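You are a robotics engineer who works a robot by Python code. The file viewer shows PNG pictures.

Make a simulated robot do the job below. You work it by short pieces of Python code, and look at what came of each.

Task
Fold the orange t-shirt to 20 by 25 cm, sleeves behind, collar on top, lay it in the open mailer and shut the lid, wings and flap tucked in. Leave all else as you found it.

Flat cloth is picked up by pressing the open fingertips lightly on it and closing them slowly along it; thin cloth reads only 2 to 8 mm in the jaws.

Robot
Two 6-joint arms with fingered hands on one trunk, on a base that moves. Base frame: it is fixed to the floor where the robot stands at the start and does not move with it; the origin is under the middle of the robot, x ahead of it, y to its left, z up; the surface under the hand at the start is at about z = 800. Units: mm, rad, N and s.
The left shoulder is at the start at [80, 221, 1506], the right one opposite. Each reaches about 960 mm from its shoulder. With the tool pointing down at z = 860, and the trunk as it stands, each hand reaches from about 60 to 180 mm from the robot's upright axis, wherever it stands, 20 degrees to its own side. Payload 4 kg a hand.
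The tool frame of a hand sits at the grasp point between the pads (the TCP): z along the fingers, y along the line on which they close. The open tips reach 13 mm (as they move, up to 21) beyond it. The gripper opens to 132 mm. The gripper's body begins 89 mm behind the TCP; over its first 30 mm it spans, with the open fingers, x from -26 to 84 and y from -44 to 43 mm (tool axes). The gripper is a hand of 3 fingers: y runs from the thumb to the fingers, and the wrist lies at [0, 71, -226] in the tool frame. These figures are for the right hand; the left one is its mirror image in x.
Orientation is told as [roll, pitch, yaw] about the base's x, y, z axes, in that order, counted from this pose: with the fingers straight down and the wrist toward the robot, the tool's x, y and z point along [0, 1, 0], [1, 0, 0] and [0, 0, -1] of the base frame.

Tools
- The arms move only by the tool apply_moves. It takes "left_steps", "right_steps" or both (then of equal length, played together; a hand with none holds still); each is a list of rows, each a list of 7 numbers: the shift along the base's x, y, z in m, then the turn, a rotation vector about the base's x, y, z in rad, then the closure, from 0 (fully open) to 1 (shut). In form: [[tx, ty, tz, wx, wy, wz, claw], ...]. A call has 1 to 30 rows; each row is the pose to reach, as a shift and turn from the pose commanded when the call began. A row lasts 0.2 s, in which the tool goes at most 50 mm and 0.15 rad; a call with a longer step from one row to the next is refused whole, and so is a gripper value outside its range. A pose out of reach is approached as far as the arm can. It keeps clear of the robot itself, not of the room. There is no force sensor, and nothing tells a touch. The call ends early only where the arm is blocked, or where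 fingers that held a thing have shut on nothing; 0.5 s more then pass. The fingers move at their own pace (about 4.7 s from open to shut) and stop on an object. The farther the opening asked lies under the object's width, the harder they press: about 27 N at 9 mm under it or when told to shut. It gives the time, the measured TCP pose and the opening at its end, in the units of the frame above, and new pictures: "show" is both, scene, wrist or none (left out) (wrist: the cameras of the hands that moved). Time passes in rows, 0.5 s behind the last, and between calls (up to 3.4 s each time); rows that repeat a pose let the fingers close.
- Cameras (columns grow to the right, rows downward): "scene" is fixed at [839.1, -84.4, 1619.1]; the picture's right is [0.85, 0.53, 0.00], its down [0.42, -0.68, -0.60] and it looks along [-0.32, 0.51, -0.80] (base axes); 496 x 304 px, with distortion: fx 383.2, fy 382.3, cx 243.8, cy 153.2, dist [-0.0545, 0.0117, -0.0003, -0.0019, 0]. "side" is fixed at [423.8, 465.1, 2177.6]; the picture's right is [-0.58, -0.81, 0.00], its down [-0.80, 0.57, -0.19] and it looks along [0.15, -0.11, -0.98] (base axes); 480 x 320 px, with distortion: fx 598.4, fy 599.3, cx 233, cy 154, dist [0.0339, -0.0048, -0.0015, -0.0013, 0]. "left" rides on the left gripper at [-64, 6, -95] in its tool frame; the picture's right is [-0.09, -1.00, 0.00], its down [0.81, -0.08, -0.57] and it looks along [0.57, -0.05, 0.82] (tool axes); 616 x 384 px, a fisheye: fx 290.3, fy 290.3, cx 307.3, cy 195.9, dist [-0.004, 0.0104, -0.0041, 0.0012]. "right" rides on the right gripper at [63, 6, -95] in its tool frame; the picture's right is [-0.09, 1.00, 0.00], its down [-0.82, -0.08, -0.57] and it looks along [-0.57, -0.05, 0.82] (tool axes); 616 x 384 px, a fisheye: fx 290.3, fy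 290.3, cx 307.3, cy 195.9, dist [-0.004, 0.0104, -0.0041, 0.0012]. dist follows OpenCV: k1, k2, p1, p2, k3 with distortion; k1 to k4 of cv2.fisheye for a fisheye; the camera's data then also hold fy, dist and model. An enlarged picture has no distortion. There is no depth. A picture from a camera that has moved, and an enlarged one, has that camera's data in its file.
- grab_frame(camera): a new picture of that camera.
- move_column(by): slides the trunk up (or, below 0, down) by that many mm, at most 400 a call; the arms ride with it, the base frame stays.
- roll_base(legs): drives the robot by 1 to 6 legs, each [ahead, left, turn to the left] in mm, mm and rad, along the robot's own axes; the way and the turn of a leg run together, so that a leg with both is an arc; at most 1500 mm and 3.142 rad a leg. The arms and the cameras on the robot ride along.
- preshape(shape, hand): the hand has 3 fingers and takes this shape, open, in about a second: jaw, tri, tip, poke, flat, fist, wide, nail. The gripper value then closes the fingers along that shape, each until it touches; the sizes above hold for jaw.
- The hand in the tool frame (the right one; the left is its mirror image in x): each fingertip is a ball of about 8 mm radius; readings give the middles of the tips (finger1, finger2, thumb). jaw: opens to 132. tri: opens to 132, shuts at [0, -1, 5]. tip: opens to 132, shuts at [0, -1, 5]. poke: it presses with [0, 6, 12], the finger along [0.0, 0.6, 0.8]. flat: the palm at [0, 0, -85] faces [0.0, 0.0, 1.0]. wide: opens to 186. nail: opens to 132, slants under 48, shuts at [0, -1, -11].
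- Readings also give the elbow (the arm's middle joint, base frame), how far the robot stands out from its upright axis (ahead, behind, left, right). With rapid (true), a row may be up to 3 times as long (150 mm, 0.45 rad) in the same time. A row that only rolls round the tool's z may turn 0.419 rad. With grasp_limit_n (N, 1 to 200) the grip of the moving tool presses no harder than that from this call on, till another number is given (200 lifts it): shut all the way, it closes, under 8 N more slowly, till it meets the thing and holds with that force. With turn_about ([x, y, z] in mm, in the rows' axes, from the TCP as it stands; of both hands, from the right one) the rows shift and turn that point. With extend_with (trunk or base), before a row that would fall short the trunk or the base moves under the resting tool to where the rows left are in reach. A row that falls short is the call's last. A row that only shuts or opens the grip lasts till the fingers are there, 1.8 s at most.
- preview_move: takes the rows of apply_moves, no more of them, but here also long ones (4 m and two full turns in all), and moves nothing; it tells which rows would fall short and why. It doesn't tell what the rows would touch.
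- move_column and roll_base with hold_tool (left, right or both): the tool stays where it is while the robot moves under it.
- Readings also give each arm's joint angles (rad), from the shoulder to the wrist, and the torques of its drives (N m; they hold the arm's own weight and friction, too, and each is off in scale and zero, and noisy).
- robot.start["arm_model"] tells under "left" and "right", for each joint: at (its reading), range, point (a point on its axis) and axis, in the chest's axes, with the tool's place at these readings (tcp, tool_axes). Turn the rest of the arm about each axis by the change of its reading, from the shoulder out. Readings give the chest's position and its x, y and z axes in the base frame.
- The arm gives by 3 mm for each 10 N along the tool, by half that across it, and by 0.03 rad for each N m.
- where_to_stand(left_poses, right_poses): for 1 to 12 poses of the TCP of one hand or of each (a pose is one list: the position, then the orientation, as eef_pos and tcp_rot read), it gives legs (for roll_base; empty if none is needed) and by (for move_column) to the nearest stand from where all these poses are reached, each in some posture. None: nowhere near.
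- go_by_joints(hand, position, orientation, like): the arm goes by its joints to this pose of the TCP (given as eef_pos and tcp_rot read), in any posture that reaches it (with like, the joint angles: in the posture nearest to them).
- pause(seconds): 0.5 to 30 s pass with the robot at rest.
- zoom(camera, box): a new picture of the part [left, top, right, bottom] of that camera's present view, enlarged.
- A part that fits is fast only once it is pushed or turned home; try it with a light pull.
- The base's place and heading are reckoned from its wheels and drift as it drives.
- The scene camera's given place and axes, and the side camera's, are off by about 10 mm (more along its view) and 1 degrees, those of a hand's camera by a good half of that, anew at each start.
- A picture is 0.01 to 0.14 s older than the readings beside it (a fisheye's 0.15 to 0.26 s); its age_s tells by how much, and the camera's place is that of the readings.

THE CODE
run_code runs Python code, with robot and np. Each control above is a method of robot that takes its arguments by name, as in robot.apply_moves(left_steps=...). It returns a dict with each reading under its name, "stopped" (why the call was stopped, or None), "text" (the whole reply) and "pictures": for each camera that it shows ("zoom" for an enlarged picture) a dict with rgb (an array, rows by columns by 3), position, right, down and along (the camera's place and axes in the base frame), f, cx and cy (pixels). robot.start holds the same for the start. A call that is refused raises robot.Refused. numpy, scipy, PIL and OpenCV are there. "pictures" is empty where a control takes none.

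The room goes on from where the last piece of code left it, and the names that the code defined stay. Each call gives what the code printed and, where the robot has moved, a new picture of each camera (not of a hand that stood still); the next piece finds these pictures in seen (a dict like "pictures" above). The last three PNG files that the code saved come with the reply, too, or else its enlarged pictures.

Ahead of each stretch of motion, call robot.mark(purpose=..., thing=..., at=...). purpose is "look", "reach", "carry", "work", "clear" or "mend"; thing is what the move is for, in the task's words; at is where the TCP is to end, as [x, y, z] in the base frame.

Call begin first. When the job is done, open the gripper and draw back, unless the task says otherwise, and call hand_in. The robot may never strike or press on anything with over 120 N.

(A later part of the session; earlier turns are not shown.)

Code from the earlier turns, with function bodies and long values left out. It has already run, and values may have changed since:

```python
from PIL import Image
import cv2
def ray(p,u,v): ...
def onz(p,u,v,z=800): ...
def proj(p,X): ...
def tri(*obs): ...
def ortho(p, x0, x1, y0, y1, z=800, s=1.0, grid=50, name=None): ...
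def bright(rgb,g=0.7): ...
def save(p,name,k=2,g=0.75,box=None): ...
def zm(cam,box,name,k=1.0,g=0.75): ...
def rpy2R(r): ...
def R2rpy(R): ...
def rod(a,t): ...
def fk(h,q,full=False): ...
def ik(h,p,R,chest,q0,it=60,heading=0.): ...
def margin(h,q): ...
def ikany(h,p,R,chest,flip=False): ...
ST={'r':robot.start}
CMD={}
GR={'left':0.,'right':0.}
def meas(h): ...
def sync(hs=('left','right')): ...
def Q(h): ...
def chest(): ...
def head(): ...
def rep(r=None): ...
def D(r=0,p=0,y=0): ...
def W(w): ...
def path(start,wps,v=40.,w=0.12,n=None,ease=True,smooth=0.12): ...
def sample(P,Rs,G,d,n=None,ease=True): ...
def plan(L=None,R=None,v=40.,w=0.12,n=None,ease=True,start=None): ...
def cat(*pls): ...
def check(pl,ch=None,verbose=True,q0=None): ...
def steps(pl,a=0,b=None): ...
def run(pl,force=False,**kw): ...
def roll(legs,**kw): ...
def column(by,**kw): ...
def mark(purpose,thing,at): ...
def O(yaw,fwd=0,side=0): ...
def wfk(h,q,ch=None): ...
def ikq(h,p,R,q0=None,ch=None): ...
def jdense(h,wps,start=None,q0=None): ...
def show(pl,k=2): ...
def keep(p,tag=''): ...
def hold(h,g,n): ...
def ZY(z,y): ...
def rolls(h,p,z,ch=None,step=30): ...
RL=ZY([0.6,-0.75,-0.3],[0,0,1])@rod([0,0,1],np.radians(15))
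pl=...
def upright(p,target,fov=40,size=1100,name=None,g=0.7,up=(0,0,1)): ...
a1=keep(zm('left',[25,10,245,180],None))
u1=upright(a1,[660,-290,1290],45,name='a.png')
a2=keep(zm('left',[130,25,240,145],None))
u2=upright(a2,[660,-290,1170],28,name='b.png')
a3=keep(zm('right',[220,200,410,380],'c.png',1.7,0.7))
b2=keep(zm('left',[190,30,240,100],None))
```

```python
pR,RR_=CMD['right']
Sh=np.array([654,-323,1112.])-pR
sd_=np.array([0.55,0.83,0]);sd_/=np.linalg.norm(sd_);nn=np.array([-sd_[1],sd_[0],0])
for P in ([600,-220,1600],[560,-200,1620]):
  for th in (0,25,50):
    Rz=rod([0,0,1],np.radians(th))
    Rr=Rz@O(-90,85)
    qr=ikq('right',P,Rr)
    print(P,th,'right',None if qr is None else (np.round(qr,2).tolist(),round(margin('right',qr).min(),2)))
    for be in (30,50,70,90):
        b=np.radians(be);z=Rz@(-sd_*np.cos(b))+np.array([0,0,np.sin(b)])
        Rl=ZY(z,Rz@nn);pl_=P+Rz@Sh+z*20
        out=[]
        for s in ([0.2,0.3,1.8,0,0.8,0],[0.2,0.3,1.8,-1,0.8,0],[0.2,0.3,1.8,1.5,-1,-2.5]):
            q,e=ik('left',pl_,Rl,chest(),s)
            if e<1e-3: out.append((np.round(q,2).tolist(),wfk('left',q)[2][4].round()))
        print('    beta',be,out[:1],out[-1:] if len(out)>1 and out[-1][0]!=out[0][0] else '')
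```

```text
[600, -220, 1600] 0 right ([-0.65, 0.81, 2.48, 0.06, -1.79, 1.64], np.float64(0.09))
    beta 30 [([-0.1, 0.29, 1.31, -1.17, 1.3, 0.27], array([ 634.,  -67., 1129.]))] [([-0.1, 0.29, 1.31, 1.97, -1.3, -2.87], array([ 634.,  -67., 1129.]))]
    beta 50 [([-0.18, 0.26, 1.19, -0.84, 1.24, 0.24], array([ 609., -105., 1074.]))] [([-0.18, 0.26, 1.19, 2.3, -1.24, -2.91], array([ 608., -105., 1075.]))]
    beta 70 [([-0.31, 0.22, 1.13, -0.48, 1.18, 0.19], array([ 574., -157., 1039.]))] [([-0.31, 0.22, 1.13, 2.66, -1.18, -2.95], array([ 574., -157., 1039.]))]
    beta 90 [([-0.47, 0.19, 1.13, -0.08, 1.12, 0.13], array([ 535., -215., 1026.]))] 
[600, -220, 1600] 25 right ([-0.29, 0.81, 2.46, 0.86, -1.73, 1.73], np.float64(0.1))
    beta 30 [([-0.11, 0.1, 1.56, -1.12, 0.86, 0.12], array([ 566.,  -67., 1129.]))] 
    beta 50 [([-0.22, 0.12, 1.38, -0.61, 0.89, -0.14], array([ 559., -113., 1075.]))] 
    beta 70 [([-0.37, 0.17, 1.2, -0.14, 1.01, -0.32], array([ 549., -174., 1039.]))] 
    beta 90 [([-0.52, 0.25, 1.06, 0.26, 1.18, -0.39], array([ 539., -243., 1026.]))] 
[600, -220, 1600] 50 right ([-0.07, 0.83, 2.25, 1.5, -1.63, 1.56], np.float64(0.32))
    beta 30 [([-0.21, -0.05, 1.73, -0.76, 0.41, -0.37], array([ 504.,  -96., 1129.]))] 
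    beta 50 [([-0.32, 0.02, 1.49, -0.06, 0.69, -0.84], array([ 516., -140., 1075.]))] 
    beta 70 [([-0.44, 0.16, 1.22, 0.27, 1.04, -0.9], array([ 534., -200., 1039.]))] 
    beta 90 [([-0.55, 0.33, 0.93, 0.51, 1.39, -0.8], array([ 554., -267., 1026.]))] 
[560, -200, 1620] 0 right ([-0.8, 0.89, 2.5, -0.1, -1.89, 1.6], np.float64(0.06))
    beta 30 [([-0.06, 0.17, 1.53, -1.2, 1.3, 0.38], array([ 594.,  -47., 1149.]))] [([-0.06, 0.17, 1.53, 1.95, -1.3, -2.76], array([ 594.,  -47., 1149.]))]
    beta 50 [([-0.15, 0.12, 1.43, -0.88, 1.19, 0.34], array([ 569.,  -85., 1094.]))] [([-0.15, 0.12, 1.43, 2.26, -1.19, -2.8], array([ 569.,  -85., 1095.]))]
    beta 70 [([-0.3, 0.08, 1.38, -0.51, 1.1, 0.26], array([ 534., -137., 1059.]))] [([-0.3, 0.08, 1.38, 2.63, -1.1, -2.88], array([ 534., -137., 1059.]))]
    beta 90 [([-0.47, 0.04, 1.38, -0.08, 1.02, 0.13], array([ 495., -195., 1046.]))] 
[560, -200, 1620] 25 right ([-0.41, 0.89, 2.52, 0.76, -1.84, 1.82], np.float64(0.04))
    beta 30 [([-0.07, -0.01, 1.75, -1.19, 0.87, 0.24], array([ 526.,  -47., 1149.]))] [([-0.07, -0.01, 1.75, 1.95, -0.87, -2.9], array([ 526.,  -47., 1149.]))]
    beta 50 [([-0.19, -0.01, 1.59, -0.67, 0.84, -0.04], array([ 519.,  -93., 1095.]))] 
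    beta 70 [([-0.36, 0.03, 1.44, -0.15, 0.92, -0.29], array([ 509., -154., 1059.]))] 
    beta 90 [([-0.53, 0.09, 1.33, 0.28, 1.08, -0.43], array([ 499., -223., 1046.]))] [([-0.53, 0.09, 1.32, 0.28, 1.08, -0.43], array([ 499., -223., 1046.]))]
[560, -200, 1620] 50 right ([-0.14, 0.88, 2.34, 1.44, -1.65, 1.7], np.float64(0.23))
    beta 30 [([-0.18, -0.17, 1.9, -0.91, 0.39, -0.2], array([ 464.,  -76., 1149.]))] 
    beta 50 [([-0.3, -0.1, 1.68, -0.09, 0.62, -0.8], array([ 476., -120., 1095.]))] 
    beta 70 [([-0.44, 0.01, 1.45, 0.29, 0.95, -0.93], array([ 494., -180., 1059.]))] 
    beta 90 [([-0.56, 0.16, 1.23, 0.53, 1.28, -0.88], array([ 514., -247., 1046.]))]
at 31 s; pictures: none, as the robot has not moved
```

```python
th=30;Rz=rod([0,0,1],np.radians(th));PR=np.array([600,-210,1630.]);Rr=Rz@O(-90,88)
b=np.radians(70);zl=Rz@(-sd_*np.cos(b))+np.array([0,0,np.sin(b)]);Rl=ZY(zl,Rz@nn)
S1=PR+Rz@Sh;pre=S1-zl*70
print(S1,pre)
def jq(h,qs,g0,g1,start=None):
    """dense waypoints along joint configs"""
    s=(*CMD[h],GR[h]) if start is None else start
    qa,_=ik(h,s[0],s[1],chest(),Q(h),heading=head());out=[]
    allq=[qa]+list(qs);N=12*len(qs)
    for j in range(len(qs)):
        for t in np.linspace(0,1,13)[1:]:
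            pp,RR,pts=wfk(h,allq[j]+(allq[j+1]-allq[j])*t);out.append((pp,RR,g0+(g1-g0)*(len(out)+1)/N))
    return out
qpre,e=ik('left',pre,Rl,chest(),[-0.3,0.15,1.1,0,1,-0.4],heading=head());print(qpre.round(2).tolist(),e,wfk('left',qpre)[2])
pl=plan(L=jq('left',[qpre],GR['left'],W(50)),R=[(PR,Rr,None)],v=40,w=0.13)
check(pl);show(pl,3)
print(robot.preview_move(**steps(pl,0,30))['text'])
```

```text
[ 611.3 -241.6 1262. ] [ 612.8 -217.7 1196.2]
[-0.29, 0.2, 0.99, -0.12, 1.19, -0.35] 8.567872982174598e-07 [[ 149.1  -19.5 1609.7]
 [ 149.3  -19.3 1506.1]
 [ 255.7  -50.1 1145.8]
 [ 339.7  -74.9 1070.1]
 [ 547.  -136.3  984.2]
 [ 590.7 -157.3 1034.6]]
left 22 rows bad [] min margin 0.22 (0, 4) max dq 0.21 q [-0.29, 0.2, 0.99, -0.12, 1.19, -0.35]
right 22 rows bad [] min margin 0.09 (6, 2) max dq 0.03 q [-0.26, 0.87, 2.41, 0.97, -1.68, 1.71]
left
    [ 441.4   55.8 1075.2] z [0.62, -0.72, -0.3] y [-0.02, -0.4, 0.92] 89
    [ 533.8   99.6 1042.6] z [0.79, -0.53, -0.3] y [-0.0, -0.49, 0.87] 84
    [ 645.8  125.2 1036.3] z [0.94, -0.31, -0.14] y [-0.08, -0.6, 0.8] 77
    [ 725.6   85.3 1074.8] z [0.95, -0.24, 0.2] y [-0.31, -0.65, 0.7] 69
    [ 748.3    0.1 1125.2] z [0.79, -0.31, 0.53] y [-0.59, -0.59, 0.55] 63
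    [ 720.5  -94.  1164.6] z [0.52, -0.39, 0.76] y [-0.84, -0.41, 0.36] 58
    [ 663.4 -174.7 1188.6] z [0.2, -0.39, 0.9] y [-0.98, -0.15, 0.15] 53
    [ 612.8 -217.7 1196.2] z [-0.02, -0.34, 0.94] y [-1.0, 0.06, 0.0] 50
    [ 612.8 -217.7 1196.2] z [-0.02, -0.34, 0.94] y [-1.0, 0.06, 0.0] 50
right
    [ 659.  -288.6 1482.6] z [0.97, 0.01, -0.26] y [0.01, -1.0, -0.0] 0
    [ 650.8 -277.7 1503. ] z [0.97, 0.08, -0.23] y [0.08, -1.0, -0.01] 0
    [ 641.9 -265.8 1525.3] z [0.97, 0.16, -0.19] y [0.16, -0.99, -0.01] 0
    [ 633.  -254.  1547.6] z [0.96, 0.23, -0.16] y [0.23, -0.97, -0.01] 0
    [ 624.1 -242.1 1569.9] z [0.94, 0.31, -0.13] y [0.31, -0.95, -0.01] 0
    [ 615.1 -230.2 1592.1] z [0.92, 0.38, -0.09] y [0.38, -0.92, -0.01] 0
    [ 606.2 -218.3 1614.4] z [0.89, 0.45, -0.06] y [0.45, -0.89, -0.01] 0
    [ 600. -210. 1630.] z [0.87, 0.5, -0.03] y [0.5, -0.87, 0.0] 0
    [ 600. -210. 1630.] z [0.87, 0.5, -0.03] y [0.5, -0.87, 0.0] 0
every row is in reach
left fingertips at the last pose, as now bent (base frame): [[557.0, -229.0, 1198.0], [559.0, -206.0, 1206.0], [666.0, -224.0, 1202.0]]
right fingertips at the last pose, as now bent (base frame): [[607.0, -217.0, 1643.0], [604.0, -217.0, 1619.0], [596.0, -207.0, 1631.0]]
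at 35 s; pictures: scene, side
```

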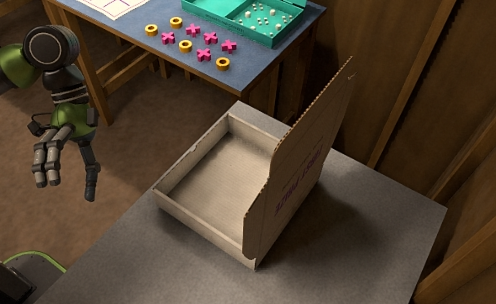

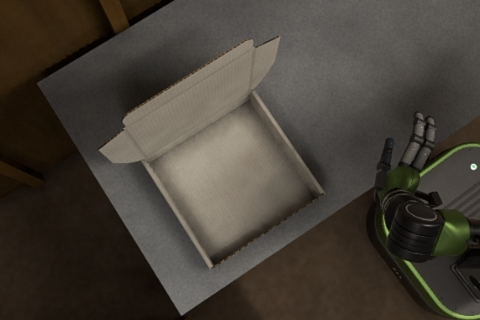

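```python
def spheres(h,q,g,ch=None):
    p,R,pts=wfk(h,q,ch);sx=1 if h=='right' else -1;w=132*(1-g)
    S=[]
    def add(t,r,n): S.append((p+R@np.array([t[0]*sx,t[1],t[2]]),r,n))
    ky=38+w*0.25
    for x in (12,-12):
        add([x,w/2+8,5],8,'tip');add([x,(w/2+8+ky)/2,-12],10,'fing');add([x*1.1,ky,-32],12,'fing');add([x*1.2,ky-3,-62],12,'fing')
    add([0,-w/2-9,4],8,'tip');add([0,-(w/2+8+ky)/2,-12],10,'fing');add([0,-ky,-32],12,'fing');add([0,-ky+3,-62],12,'fing')
    add([0,0,-115],42,'palm');add([66,6,-102],20,'cam');add([0,20,-165],42,'flange')
    S.append((pts[4],68,'wrist'))
    for t in np.linspace(0,1,6): S.append((pts[2]+(pts[4]-pts[2])*t,55,'fore'))
    for t in np.linspace(0.3,1,4): S.append((pts[1]+(pts[2]-pts[1])*t,70,'upper'))
    return S
OBS={'table':([360,-660,760],[1030,610,800]),'box':([428,180,800],[725,505,882]),'lid':([700,120,860],[735,570,1212]),'wall':([1020,-2000,0],[1100,2000,2500])}
def clear(pl,ch=None,q0=None,obs=None,skip=()):
    obs=OBS if obs is None else obs;res={};SS={}
    for h,rows in pl.items():
        q=Q(h) if q0 is None else q0[h];SS[h]=[]
        for i,(p,R,g) in enumerate(rows):
            q,e=ik(h,p,R,chest() if ch is None else np.array(ch,float),q,heading=head());S=spheres(h,q,g,ch);SS[h].append(S)
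            for nm,(lo,hi) in obs.items():
                for c,r,n in S:
                    if n in skip: continue
                    d=np.linalg.norm(np.maximum(np.maximum(np.array(lo)-c,c-np.array(hi)),0))-r
                    if d<res.get((h,nm),(1e9,))[0]: res[(h,nm)]=(round(d),i,n)
    n=len(next(iter(pl.values())))
    for h in ('left','right'):
        if h not in SS: SS[h]=[spheres(h,Q(h),GR[h],ch)]*n
    best=(1e9,)
    for i in range(n):
        A,B=SS['left'][i],SS['right'][i]
        Dm=np.linalg.norm(np.array([a[0] for a in A])[:,None]-np.array([a[0] for a in B])[None],axis=2)-np.array([a[1] for a in A])[:,None]-np.array([a[1] for a in B])[None]
        k=np.unravel_index(Dm.argmin(),Dm.shape)
        if Dm[k]<best[0]: best=(round(Dm[k]),i,A[k[0]][2],B[k[1]][2])
    print('clear',{k:v for k,v in res.items() if v[0]<120},'arms',best)
qm=np.array([0.1,-0.3,1.75,0.15,-0.45,-1.05])
pl=plan(L=jq('left',[qm,qpre],GR['left'],W(50)),R=[(PR,Rr,None)],v=40,w=0.13)
pr=plan(R=[(PR,Rr,None)],n=13);pl['right']=pr['right']+[pr['right'][-1]]*(len(pl['left'])-13)
check(pl);clear(pl);show({'left':pl['left']},2)
print(robot.preview_move(**steps(pl,0,30))['text'])
```

```text
left 21 rows bad [] min margin 0.22 (0, 4) max dq 0.23 q [-0.29, 0.2, 0.99, -0.12, 1.19, -0.35]
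right 21 rows bad [] min margin 0.09 (4, 2) max dq 0.05 q [-0.26, 0.87, 2.41, 0.97, -1.68, 1.71]
clear {('left', 'table'): (116, 20, 'wrist'), ('left', 'box'): (111, 4, 'fing')} arms (144, 20, 'tip', 'upper')
left
    [ 441.4   51.3 1072.5] z [0.62, -0.73, -0.31] y [-0.01, -0.4, 0.92] 89
    [ 499.2   53.6 1035.1] z [0.71, -0.62, -0.34] y [0.03, -0.46, 0.89] 85
    [566.1  36.  999.1] z [0.81, -0.49, -0.32] y [-0.0, -0.54, 0.84] 79
    [616.5 -20.3 987.3] z [0.88, -0.45, -0.16] y [-0.16, -0.6, 0.79] 73
    [ 649.4  -65.2 1008.9] z [0.88, -0.46, 0.06] y [-0.35, -0.58, 0.73] 68
    [ 680.4  -87.2 1049.8] z [0.83, -0.46, 0.3] y [-0.53, -0.54, 0.65] 65
    [ 691.2 -116.9 1091.9] z [0.71, -0.47, 0.52] y [-0.7, -0.45, 0.55] 61
    [ 684.2 -149.4 1130.5] z [0.53, -0.47, 0.7] y [-0.84, -0.34, 0.42] 58
    [ 663.1 -180.1 1162.5] z [0.32, -0.44, 0.84] y [-0.95, -0.19, 0.26] 55
    [ 632.4 -206.2 1186.6] z [0.1, -0.39, 0.92] y [-1.0, -0.03, 0.09] 52
    [ 612.8 -217.7 1196.2] z [-0.02, -0.34, 0.94] y [-1.0, 0.06, 0.0] 50
    [ 612.8 -217.7 1196.2] z [-0.02, -0.34, 0.94] y [-1.0, 0.06, 0.0] 50
every row is in reach
left fingertips at the last pose, as now bent (base frame): [[557.0, -229.0, 1198.0], [559.0, -206.0, 1206.0], [666.0, -224.0, 1202.0]]
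right fingertips at the last pose, as now bent (base frame): [[607.0, -217.0, 1643.0], [604.0, -217.0, 1619.0], [596.0, -207.0, 1631.0]]
at 37 s; pictures: scene, side
```

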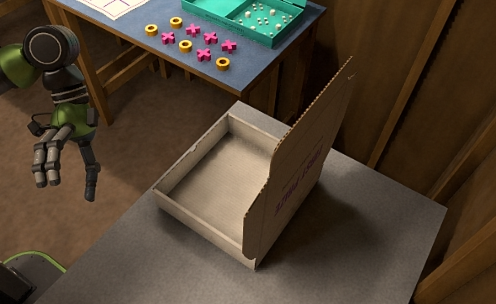

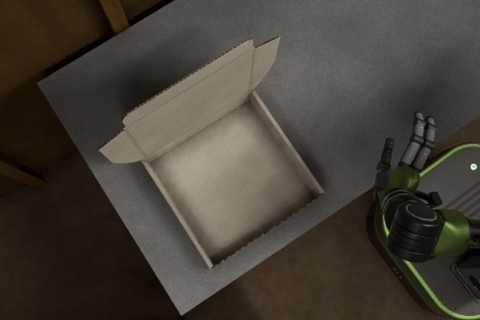

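```python
mark('reach','shoulder of the t-shirt',pre);run(pl)
c1=keep(zm('left',[110,0,500,330],'a.png',2,0.7))
c2=keep(zm('right',[200,200,440,384],'b.png',1.7,0.7))
```

```text
t 43.7 stopped None base [72.0, -238.3, -0.003] chest [73.5, -238.0, 1505.4]
  left [612.6, -219.5, 1197.3] [160.3  -0.1 176.6] w 51.8 q [-0.3, 0.19, 0.0, 1.02, -0.11, 1.18, -0.36] cmd [ 612.8 -217.7 1196.2]
  right [598.8, -211.4, 1630.8] [ 88.    0.2 -60.2] w 9.6 q [-0.26, 0.88, 0.0, 2.43, 0.97, -1.69, 1.73] cmd [ 600. -210. 1630.]
at 45 s; pictures: scene, right, left, side, a.png, b.png
```

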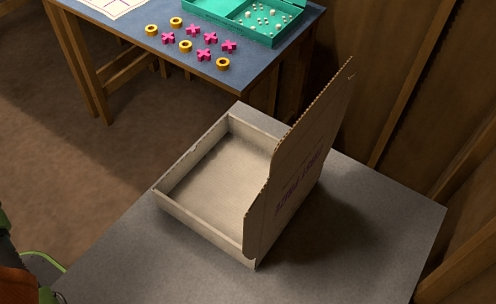

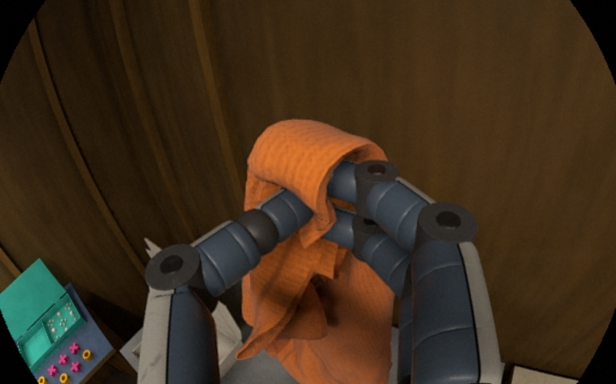

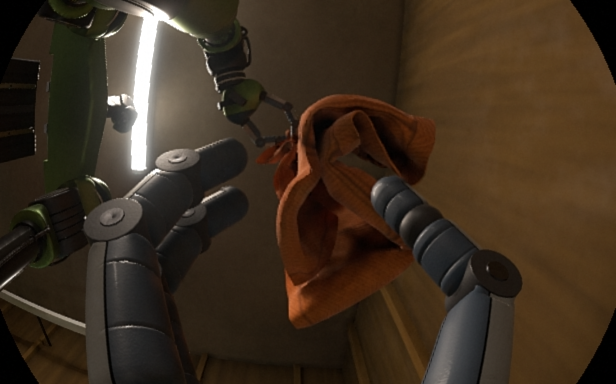

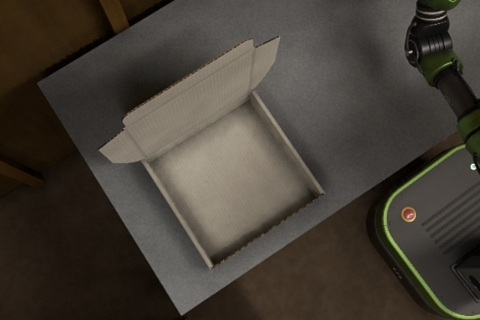

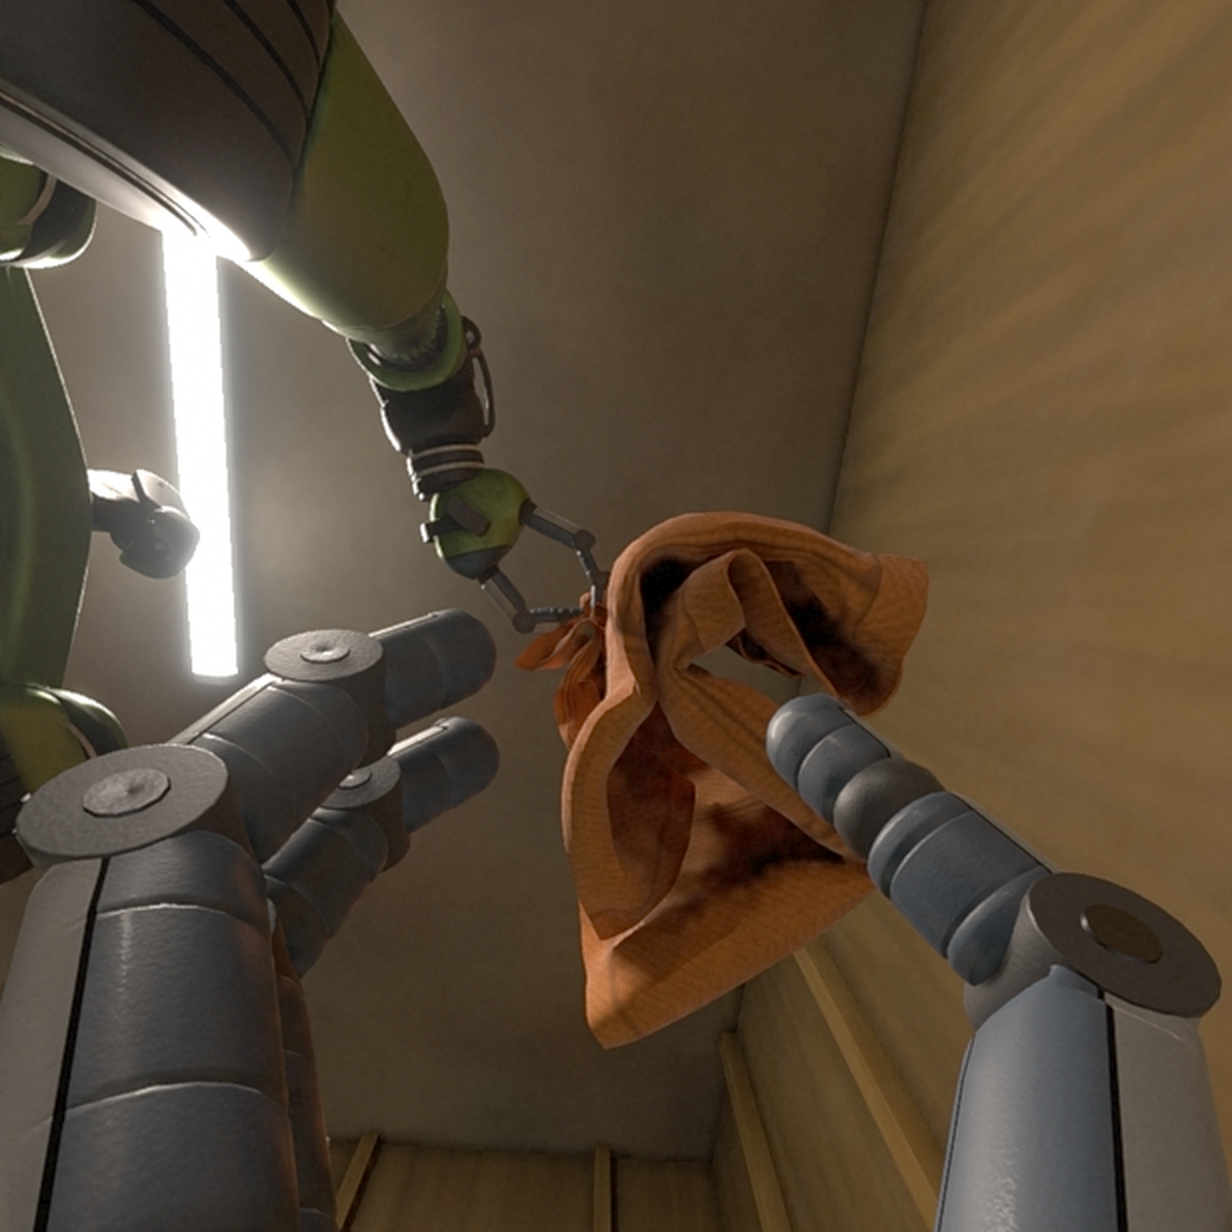

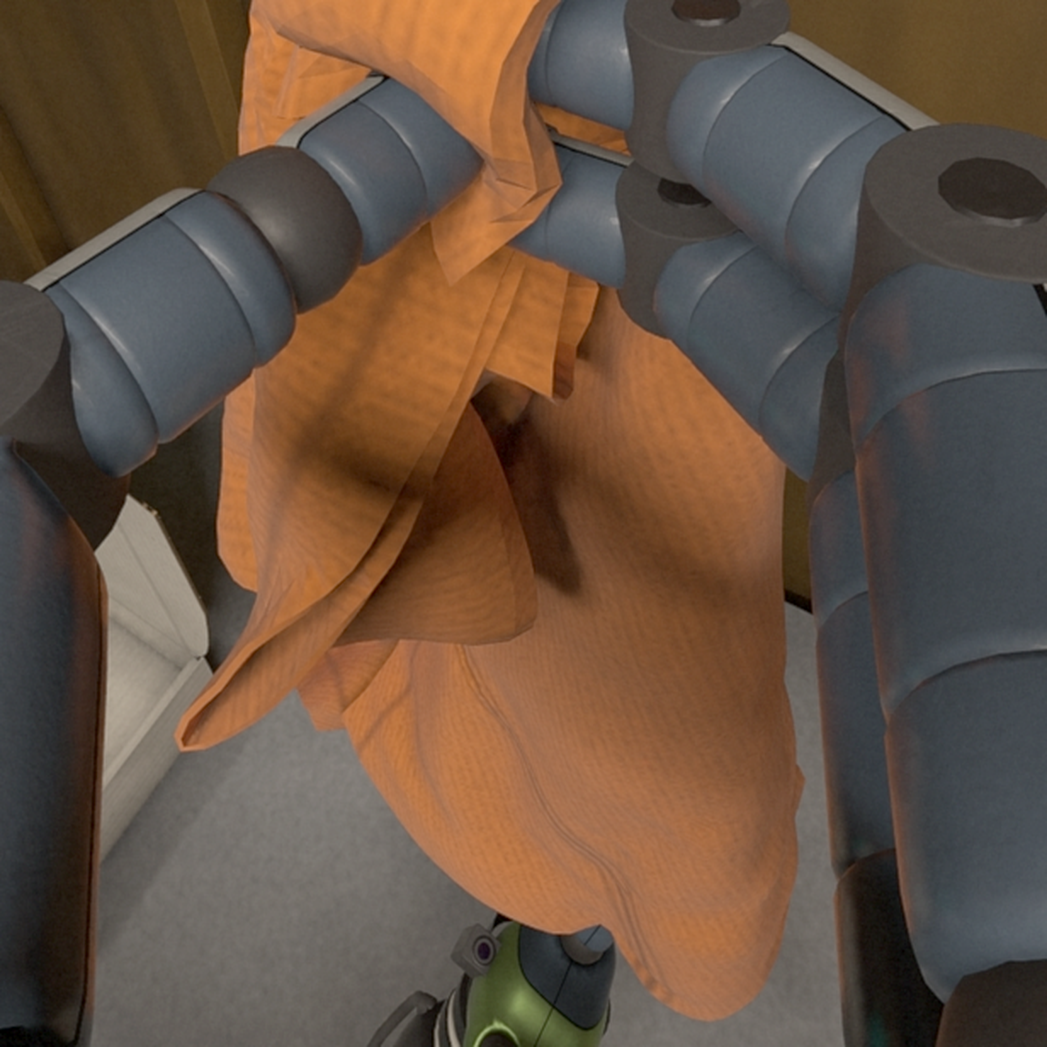

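```python
c3=keep(zm('left',[265,85,445,245],'a.png',2,0.55))
c4=keep(zm('right',[280,320,400,384],'b.png',1.5,0.6))
```

```text
at 50 s; pictures: a.png, b.png
```

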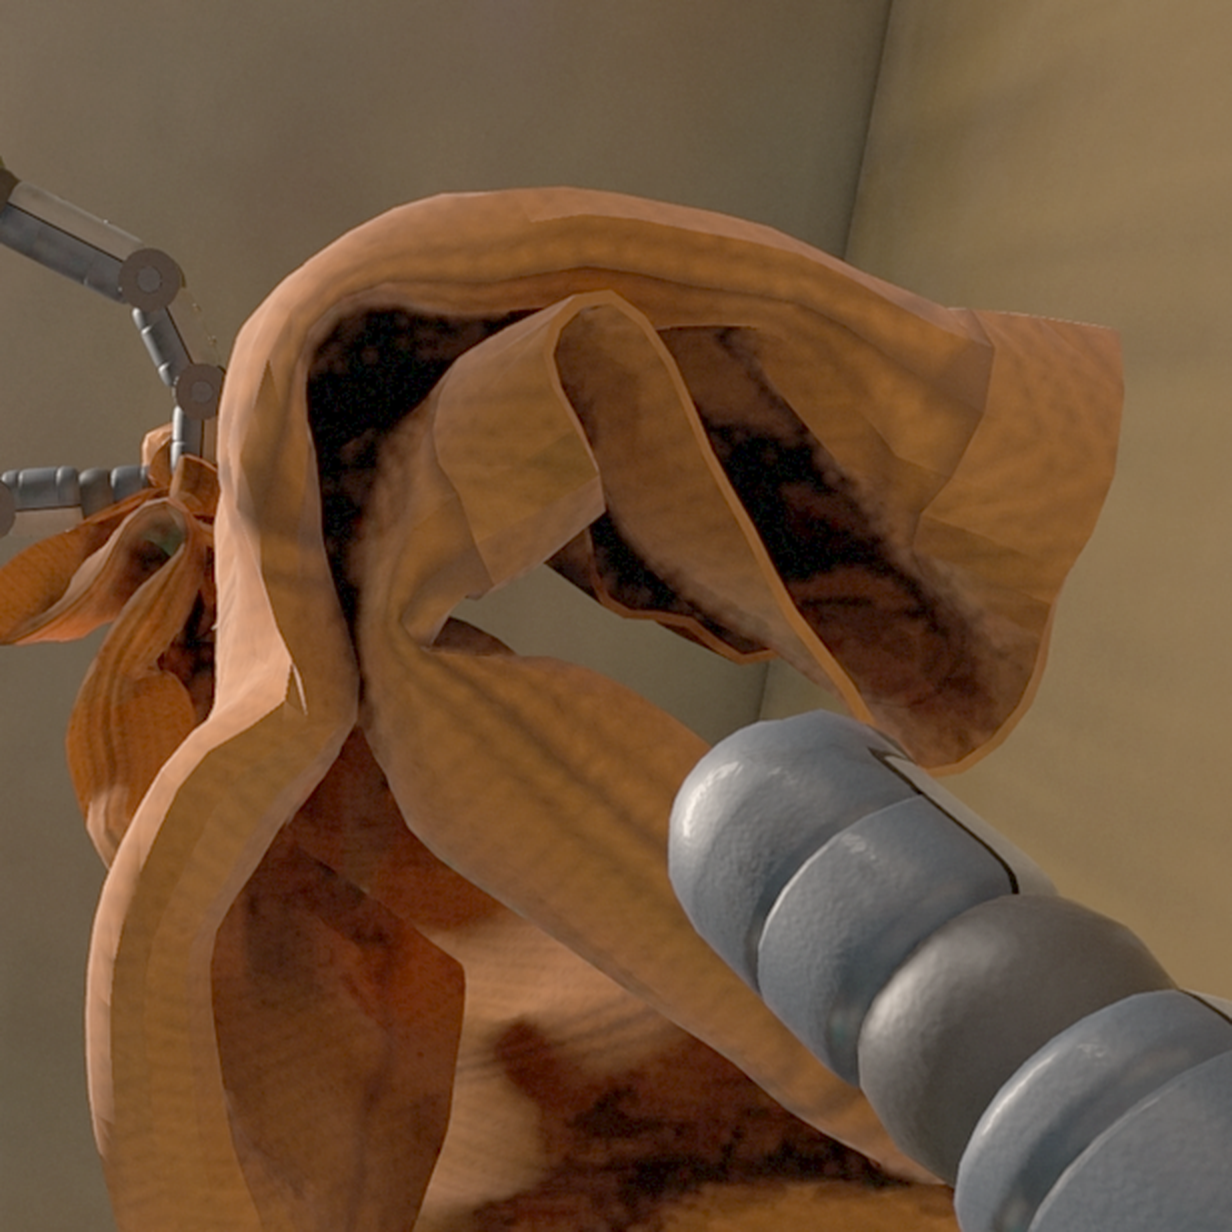

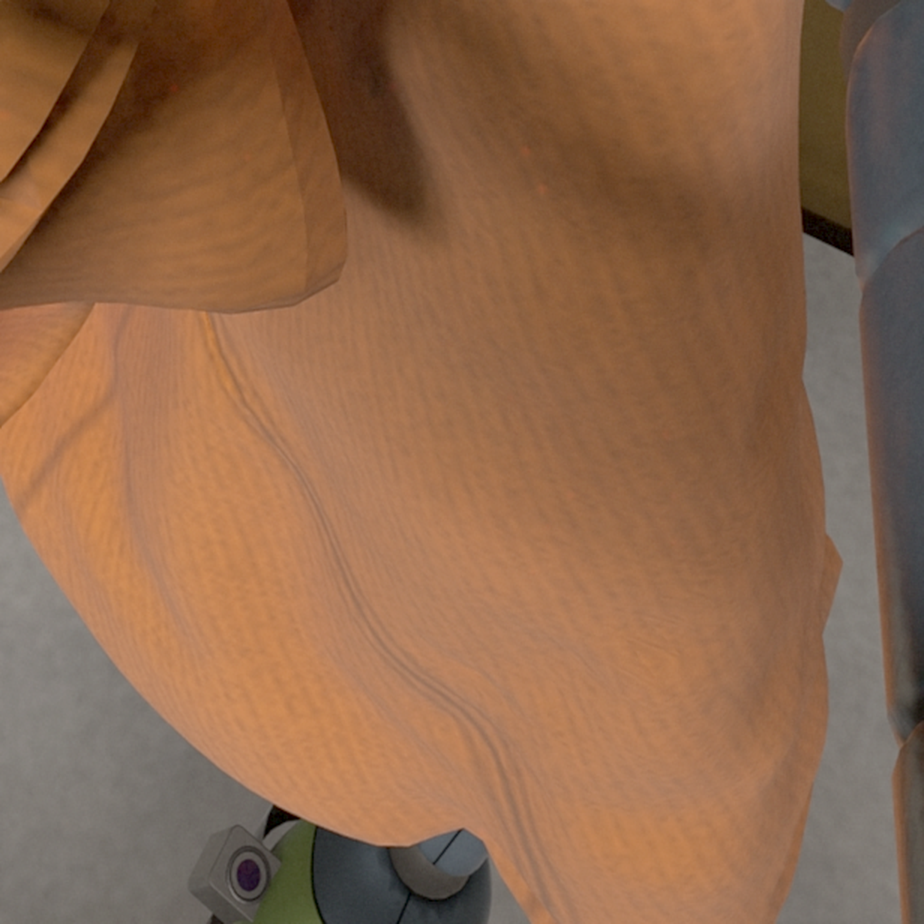

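```python
def tool(h,X):
    p,R=meas(h);return R.T@(np.array(X)-p)
def curve_tri(pa,uv,pb,poly):
    poly=np.array(poly,float);best=None
    for i in range(len(poly)-1):
        for t in np.linspace(0,1,20):
            q=poly[i]*(1-t)+poly[i+1]*t;X,e=tri((pa,*uv),(pb,*q))
            if best is None or e[0]<best[1]: best=(X,e[0],q)
    return best
X,e=tri((c3,245/2,530/2),(c2,650/1.7,985/1.7));print('seam',X,e,tool('left',X))
X,e=tri((c3,290/2,690/2),(c2,603/1.7,925/1.7));print('notch',X,e,tool('left',X))
X,e=tri((c1,605/2,940/2),(c2,345/1.7,715/1.7));print('cuff',X,e,tool('left',X))
poly=np.array([(603,925),(560,932),(500,912),(440,860),(390,790),(345,715)])/1.7
for uv in [(200,760),(130,870),(105,1000),(115,1150)]:
    X,e,q=curve_tri(c3,np.array(uv)/2,c2,poly);print(uv,X,e,q*1.7,tool('left',X))
p,R=meas('left')
for t in ST['r']['left_fingertips']: print(t,proj(c1,p+R@np.array(t))*2)
```

```text
seam [ 611.  -234.2 1238.2] [3.2, 3.2] [-0.2  0.8 43.5]
notch [ 616.7 -216.8 1251.5] [1.0, 1.0] [21.1 -3.8 50.1]
cuff [ 622.1 -112.1 1290.7] [0.9, 0.9] [133.   -2.9  51.6]
(200, 760) [ 608.6 -207.  1256.3] 0.0 [564.5 931.3] [31.4  4.9 51.4]
(130, 870) [ 603.  -192.7 1263.4] 0.1 [518.9 918.3] [46.9 11.3 53.4]
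(105, 1000) [ 602.3 -178.  1263.3] 0.0 [481.1 895.6] [60.6 12.9 48.4]
(115, 1150) [ 605.5 -166.1 1252.5] 0.0 [458.9 876.4] [68.4 10.4 34.1]
[-12.7, 34.4, 4.4] [[439.  629.7]]
[12.1, 33.7, 4.7] [[452.9 744.1]]
[0.5, -34.9, 4.7] [[808.7 722.5]]
at 50 s; pictures: none, as the robot has not moved
```

```python
def tl(h,t,base=None):
    p,R=meas(h) if base is None else base
    return CMD[h][0]+R@np.array(t,float)
pl=plan(L=[(tl('left',[40,6,12]),None,W(40)),(tl('left',[50,7,35]),None,W(36)),(tl('left',[50,7,74]),None,W(36))],v=16)
check(pl);clear(pl)
mark('reach','shoulder of the t-shirt',pl['left'][-1][0]);run(pl)
c5=keep(zm('left',[170,60,450,320],'a.png',2,0.55))
```

```text
left 9 rows bad [] min margin 0.83 (0, 4) max dq 0.07 q [-0.24, 0.07, 1.43, -0.18, 0.9, -0.25]
clear {('left', 'table'): (119, 0, 'wrist')} arms (139, 8, 'fing', 'upper')
t 52.6 stopped None base [72.0, -238.3, -0.003] chest [73.4, -238.0, 1505.4]
  left [607.2, -197.3, 1284.2] [160.3   0.  176.6] w 34.6 q [-0.25, 0.07, 0.0, 1.44, -0.17, 0.89, -0.26] cmd [ 607.3 -195.2 1282.8]
  right [598.7, -211.7, 1630.8] [ 88.    0.2 -60.2] w 9.6 q [-0.25, 0.88, 0.0, 2.43, 0.97, -1.69, 1.73] cmd [ 600. -210. 1630.]
at 53 s; pictures: scene, left, side, a.png
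```

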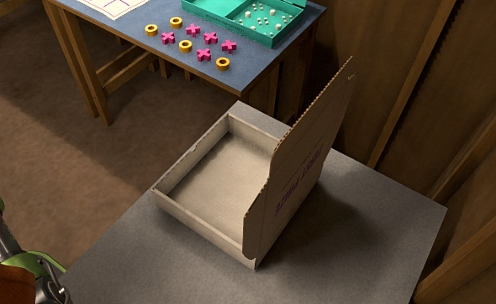

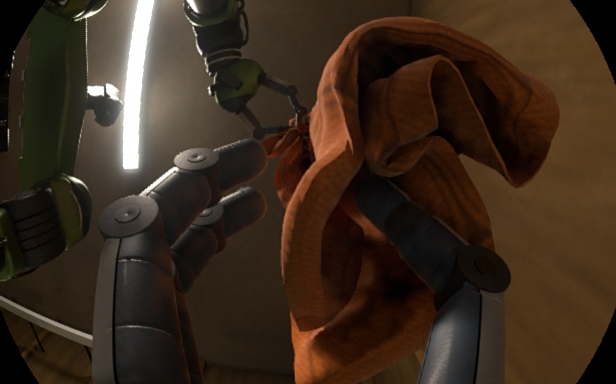

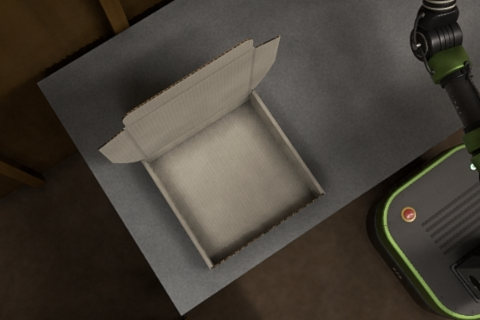

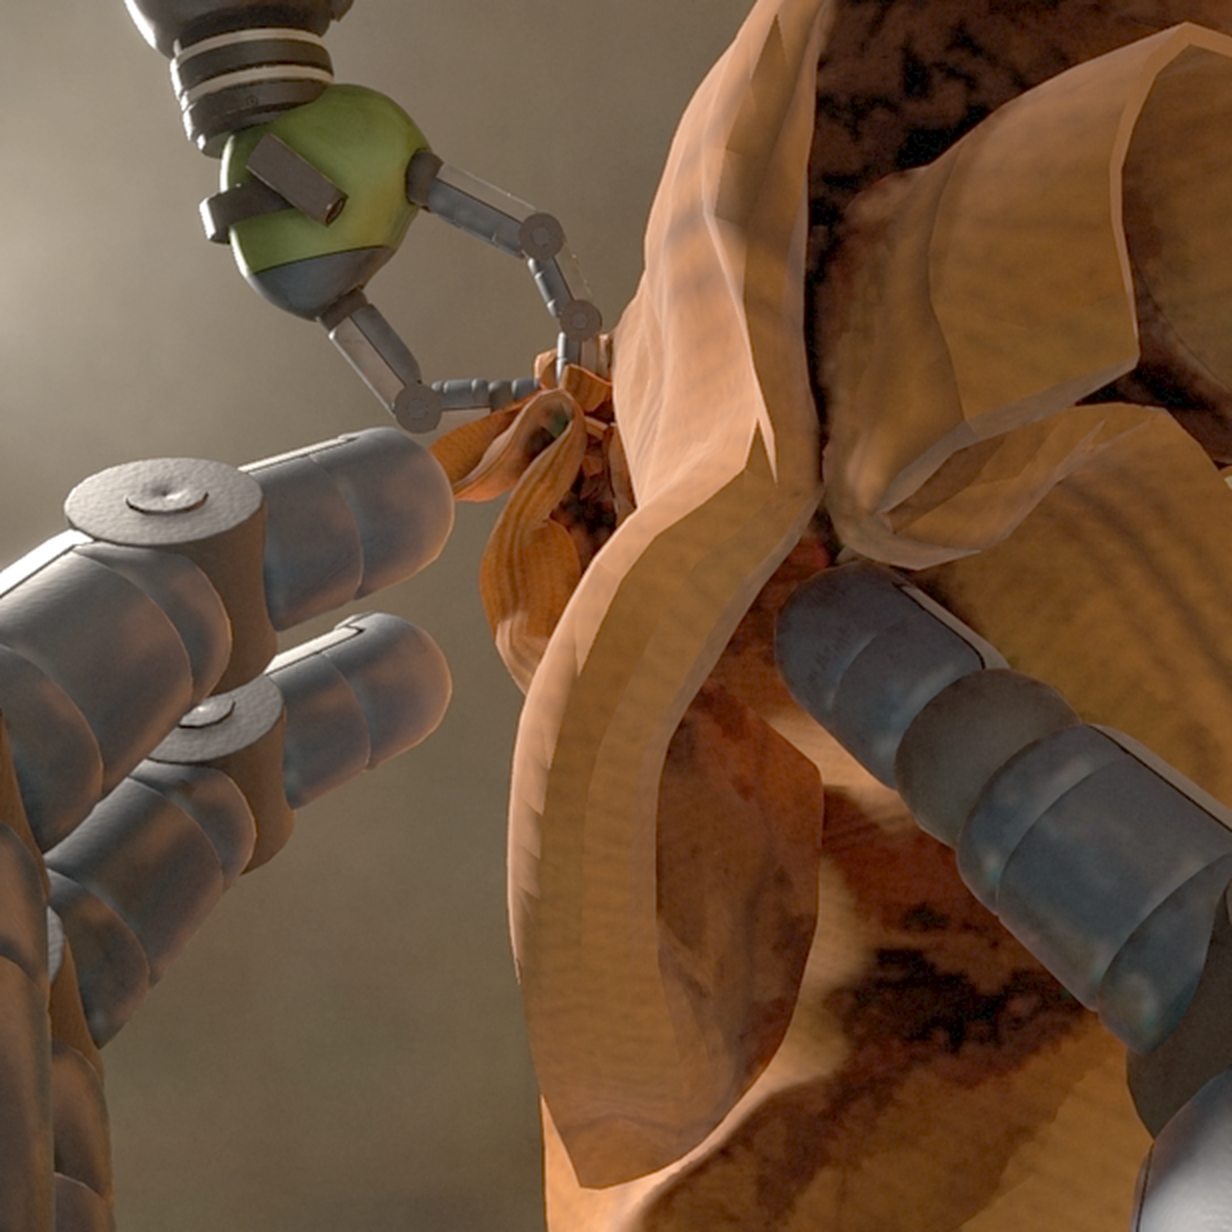

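```python
pl=plan(L=[(None,None,1.0)],n=6,ease=False);pl['left']+=[pl['left'][-1]]
run(pl)
c6=keep(zm('left',[170,60,450,320],'a.png',1.5,0.55))
pl=plan(L=[([585,-180,1295],O(-5,135,-8),None),([560,-150,1320],O(0,95,-8),None)],
        R=[([720,-270,1560],Rz@O(-90,85),None),([800,-340,1290],Rz@O(-90,60),None)],v=35)
check(pl);clear(pl);print(robot.preview_move(**steps(pl))['text'])
```

```text
t 56.1 stopped None base [72.0, -238.3, -0.003] chest [73.4, -238.0, 1505.4]
  left [607.1, -197.4, 1284.1] [160.2  -0.1 176.6] w 6.9 q [-0.25, 0.07, 0.0, 1.44, -0.17, 0.89, -0.26] cmd [ 607.3 -195.2 1282.8]
  right [598.7, -211.7, 1630.9] [ 88.    0.2 -60.2] w 9.6 q [-0.25, 0.88, 0.0, 2.43, 0.97, -1.69, 1.73] cmd [ 600. -210. 1630.]
left 18 rows bad [(15, np.float64(0.031)), (16, np.float64(0.101)), (17, np.float64(0.131))] min margin 0.00 (15, 2) max dq 0.35 q [-0.6, -0.19, 2.57, 2.73, 1.55, -2.65]
right 18 rows bad [] min margin 0.17 (0, 2) max dq 0.07 q [0.07, 0.57, 1.71, 1.14, -1.68, 1.08]
clear {} arms (122, 7, 'cam', 'upper')
left hand would fall short: row 17, 18 (row 17: joint 3 at its end (1 is at the shoulder); short by 7.0 mm and 0.087 rad; the last pose is in reach with the trunk moved by 50.0 mm; with extend_with the robot looks for a place from which the rows are in reach)
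left fingertips at the last pose, as now bent (base frame): [[562.0, -163.0, 1329.0], [562.0, -139.0, 1326.0], [560.0, -152.0, 1317.0]]
right fingertips at the last pose, as now bent (base frame): [[811.0, -345.0, 1300.0], [799.0, -350.0, 1279.0], [796.0, -337.0, 1291.0]]
at 57 s; pictures: scene, left, side, a.png
```

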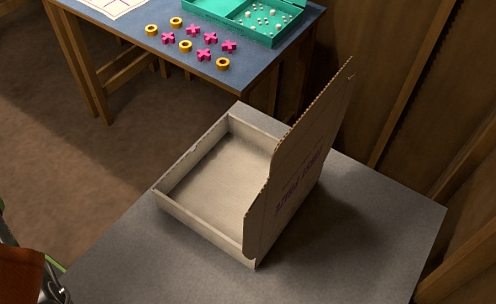

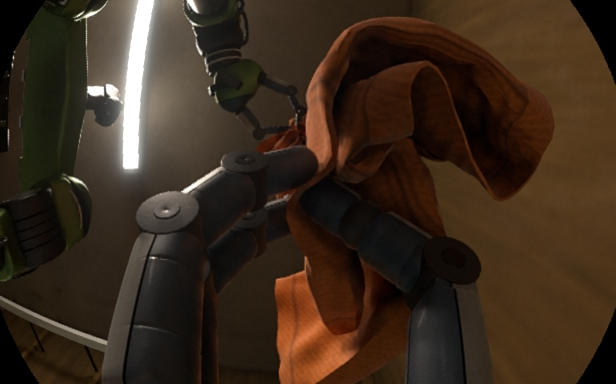

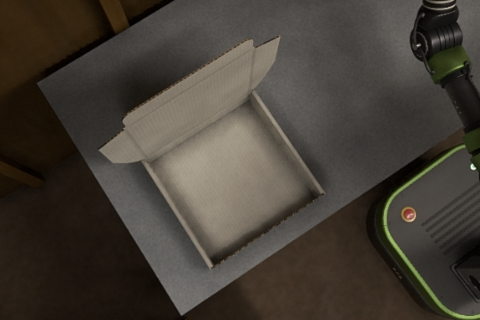

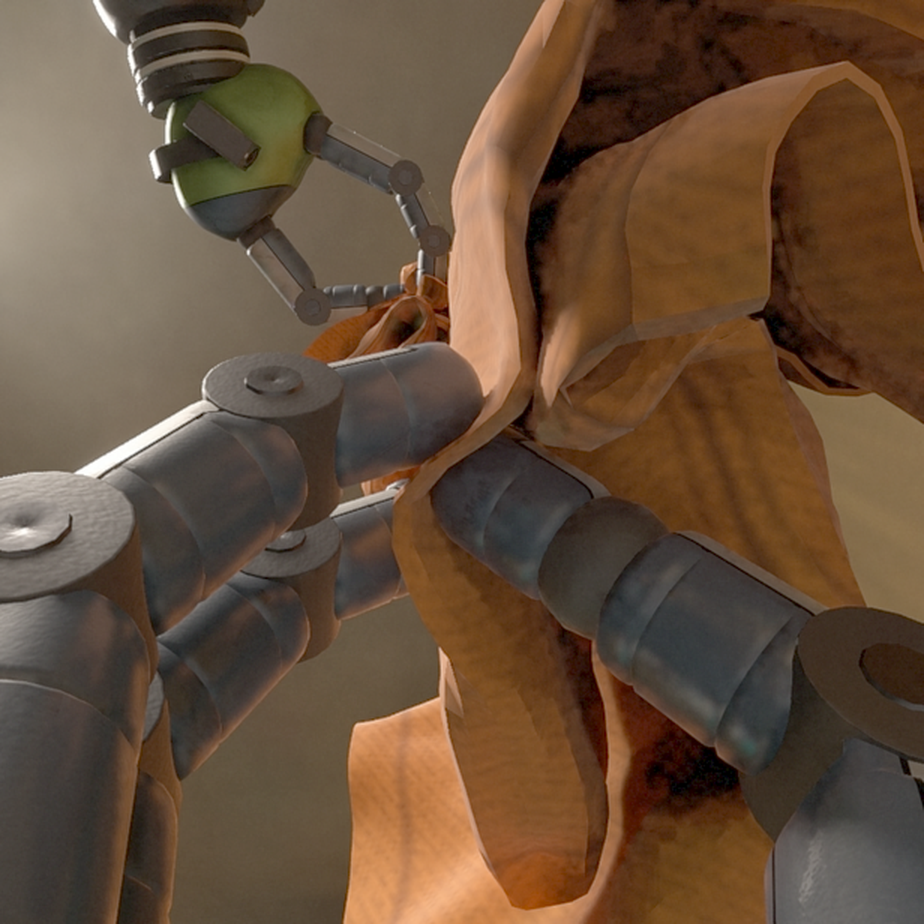

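```python
qL,e=ik('left',[630,-140,1320],O(-10,90,0),chest(),[-0.3,-0.1,2.2,0,-1.2,0],heading=head());print(qL.round(2).tolist(),e)
qL1,e=ik('left',[600,-170,1300],O(-10,125,-8),chest(),[-0.3,-0.1,2.0,0,-0.2,0],heading=head());print(qL1.round(2).tolist(),e)
q0=Q('left');qmid=(q0+qL)/2;qmid[1]-=0.15;qmid[2]+=0.1
pa=plan(L=jq('left',[qmid,qL],1,1),v=35,n=20)
pb=plan(R=[([720,-290,1570],Rz@O(-90,85),None),([810,-360,1440],Rz@O(-90,72),None),([810,-360,1270],Rz@O(-90,55),None)],n=20)
pl={**pa,**pb}
check(pl);clear(pl);show(pl,2);print([round(np.linalg.norm(a[0]-b[0])) for a,b in zip(pl['left'],pl['right'])]);print(robot.preview_move(**steps(pl))['text'])
```

```text
[-0.48, 0.05, 2.47, -0.48, -1.72, 0.13] 6.482278225218894e-05
[-0.65, -0.23, 2.19, -1.08, -0.89, 0.95] 5.913248494524012e-07
left 20 rows bad [] min margin 0.09 (19, 2) max dq 0.15 q [-0.48, 0.05, 2.47, -0.48, -1.72, 0.13]
right 20 rows bad [] min margin 0.17 (0, 2) max dq 0.06 q [0.09, 0.61, 1.62, 1.12, -1.73, 1.08]
clear {} arms (148, 0, 'fing', 'upper')
left
    [ 612.  -198.6 1285.4] z [0.01, -0.35, 0.94] y [-1.0, 0.06, 0.03] 0
    [ 633.5 -214.1 1296.7] z [0.15, -0.39, 0.91] y [-0.98, 0.05, 0.19] 0
    [ 652.5 -226.3 1305.1] z [0.31, -0.42, 0.85] y [-0.93, 0.02, 0.36] 0
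    [ 664.5 -231.4 1309.3] z [0.47, -0.43, 0.77] y [-0.86, -0.03, 0.51] 0
    [ 668.6 -228.1 1309.7] z [0.62, -0.42, 0.66] y [-0.75, -0.08, 0.65] 0
    [ 673.5 -219.  1312.7] z [0.75, -0.38, 0.54] y [-0.63, -0.14, 0.76] 0
    [ 679.5 -205.1 1319.6] z [0.85, -0.31, 0.42] y [-0.49, -0.19, 0.85] 0
    [ 673.8 -185.8 1323.1] z [0.93, -0.21, 0.29] y [-0.33, -0.21, 0.92] 0
    [ 657.5 -163.7 1323.3] z [0.98, -0.11, 0.15] y [-0.17, -0.21, 0.96] 0
    [ 635.1 -143.9 1320.7] z [1.0, -0.02, 0.03] y [-0.03, -0.18, 0.98] 0
    [ 630. -140. 1320.] z [1.0, -0.0, -0.0] y [0.0, -0.17, 0.98] 0
right
    [ 607.4 -214.9 1626.3] z [0.87, 0.5, -0.04] y [0.5, -0.87, 0.0] 0
    [ 644.2 -239.5 1607.9] z [0.86, 0.5, -0.05] y [0.5, -0.87, 0.0] 0
    [ 686.4 -267.6 1586.8] z [0.86, 0.5, -0.07] y [0.5, -0.87, 0.0] 0
    [ 725.8 -294.5 1561.7] z [0.86, 0.5, -0.1] y [0.5, -0.87, 0.0] 0
    [ 754.3 -316.7 1520.4] z [0.85, 0.49, -0.17] y [0.5, -0.87, 0.0] 0
    [ 782.9 -338.9 1479.2] z [0.84, 0.48, -0.24] y [0.5, -0.87, 0.0] 0
    [ 810.  -360.  1437.3] z [0.82, 0.47, -0.31] y [0.5, -0.87, 0.0] 0
    [ 810.  -360.  1382.4] z [0.79, 0.46, -0.4] y [0.5, -0.87, 0.0] 0
    [ 810.  -360.  1327.6] z [0.76, 0.44, -0.49] y [0.5, -0.87, 0.0] 0
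    [ 810.  -360.  1279.6] z [0.72, 0.41, -0.56] y [0.5, -0.87, 0.0] 0
    [ 810. -360. 1270.] z [0.71, 0.41, -0.57] y [0.5, -0.87, 0.0] 0
[341, 328, 312, 298, 287, 278, 267, 254, 244, 240, 233, 231, 234, 228, 229, 236, 249, 266, 281, 289]
every row is in reach
left fingertips at the last pose, as now bent (base frame): [[632.0, -155.0, 1325.0], [632.0, -131.0, 1329.0], [629.0, -141.0, 1317.0]]
right fingertips at the last pose, as now bent (base frame): [[821.0, -365.0, 1279.0], [808.0, -370.0, 1259.0], [806.0, -357.0, 1271.0]]
at 61 s; pictures: scene, side
```

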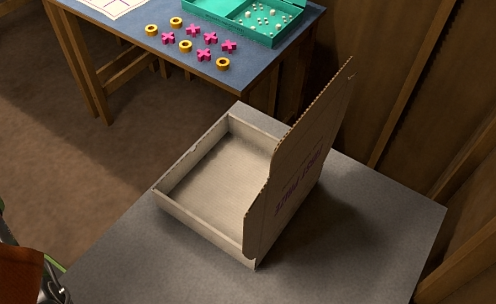

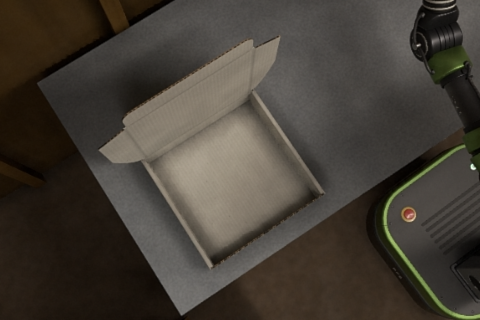

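```python
pa=plan(L=jq('left',[qmid,qL],1,1),v=35,n=20);pa['left']+=[pa['left'][-1]]*3
pb=plan(R=[([720,-290,1570],Rz@O(-90,85),None),([810,-360,1440],Rz@O(-90,70),None),([800,-350,1270],Rz@O(-90,45),None),([750,-320,1130],Rz@O(-90,22),None)],n=23)
pl={**pa,**pb}
check(pl);clear(pl);print([round(np.linalg.norm(a[0]-b[0])) for a,b in zip(pl['left'],pl['right'])])
mark('work','t-shirt, turned shoulder up',[630,-140,1320]);run(pl)
d1=keep(zm('right',[0,0,616,384],'a.png',1.5,0.65))
d2=keep(zm('left',[0,0,616,384],'b.png',1.5,0.65))
```

```text
left 23 rows bad [] min margin 0.09 (19, 2) max dq 0.15 q [-0.48, 0.05, 2.47, -0.48, -1.72, 0.13]
right 23 rows bad [] min margin 0.08 (22, 4) max dq 0.07 q [-0.07, 0.6, 1.45, 0.85, -1.93, 1.33]
clear {} arms (142, 14, 'tip', 'fing')
[341, 327, 310, 296, 284, 276, 258, 245, 237, 236, 232, 226, 214, 209, 213, 223, 240, 253, 265, 272, 278, 284, 288]
t 67.0 stopped None base [72.0, -238.3, -0.003] chest [73.5, -238.5, 1505.4]
  left [629.7, -142.0, 1321.0] [ 89.2 -80.1 -89. ] w 6.3 q [-0.5, 0.06, 0.0, 2.48, -0.49, -1.74, 0.13] cmd [ 630. -140. 1320.]
  right [747.9, -322.0, 1131.1] [ 21.9  -0.2 -60. ] w 9.2 q [-0.06, 0.58, 0.0, 1.48, 0.85, -1.94, 1.34] cmd [ 750. -320. 1130.]
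at 68 s; pictures: scene, right, left, side, a.png, b.png
```

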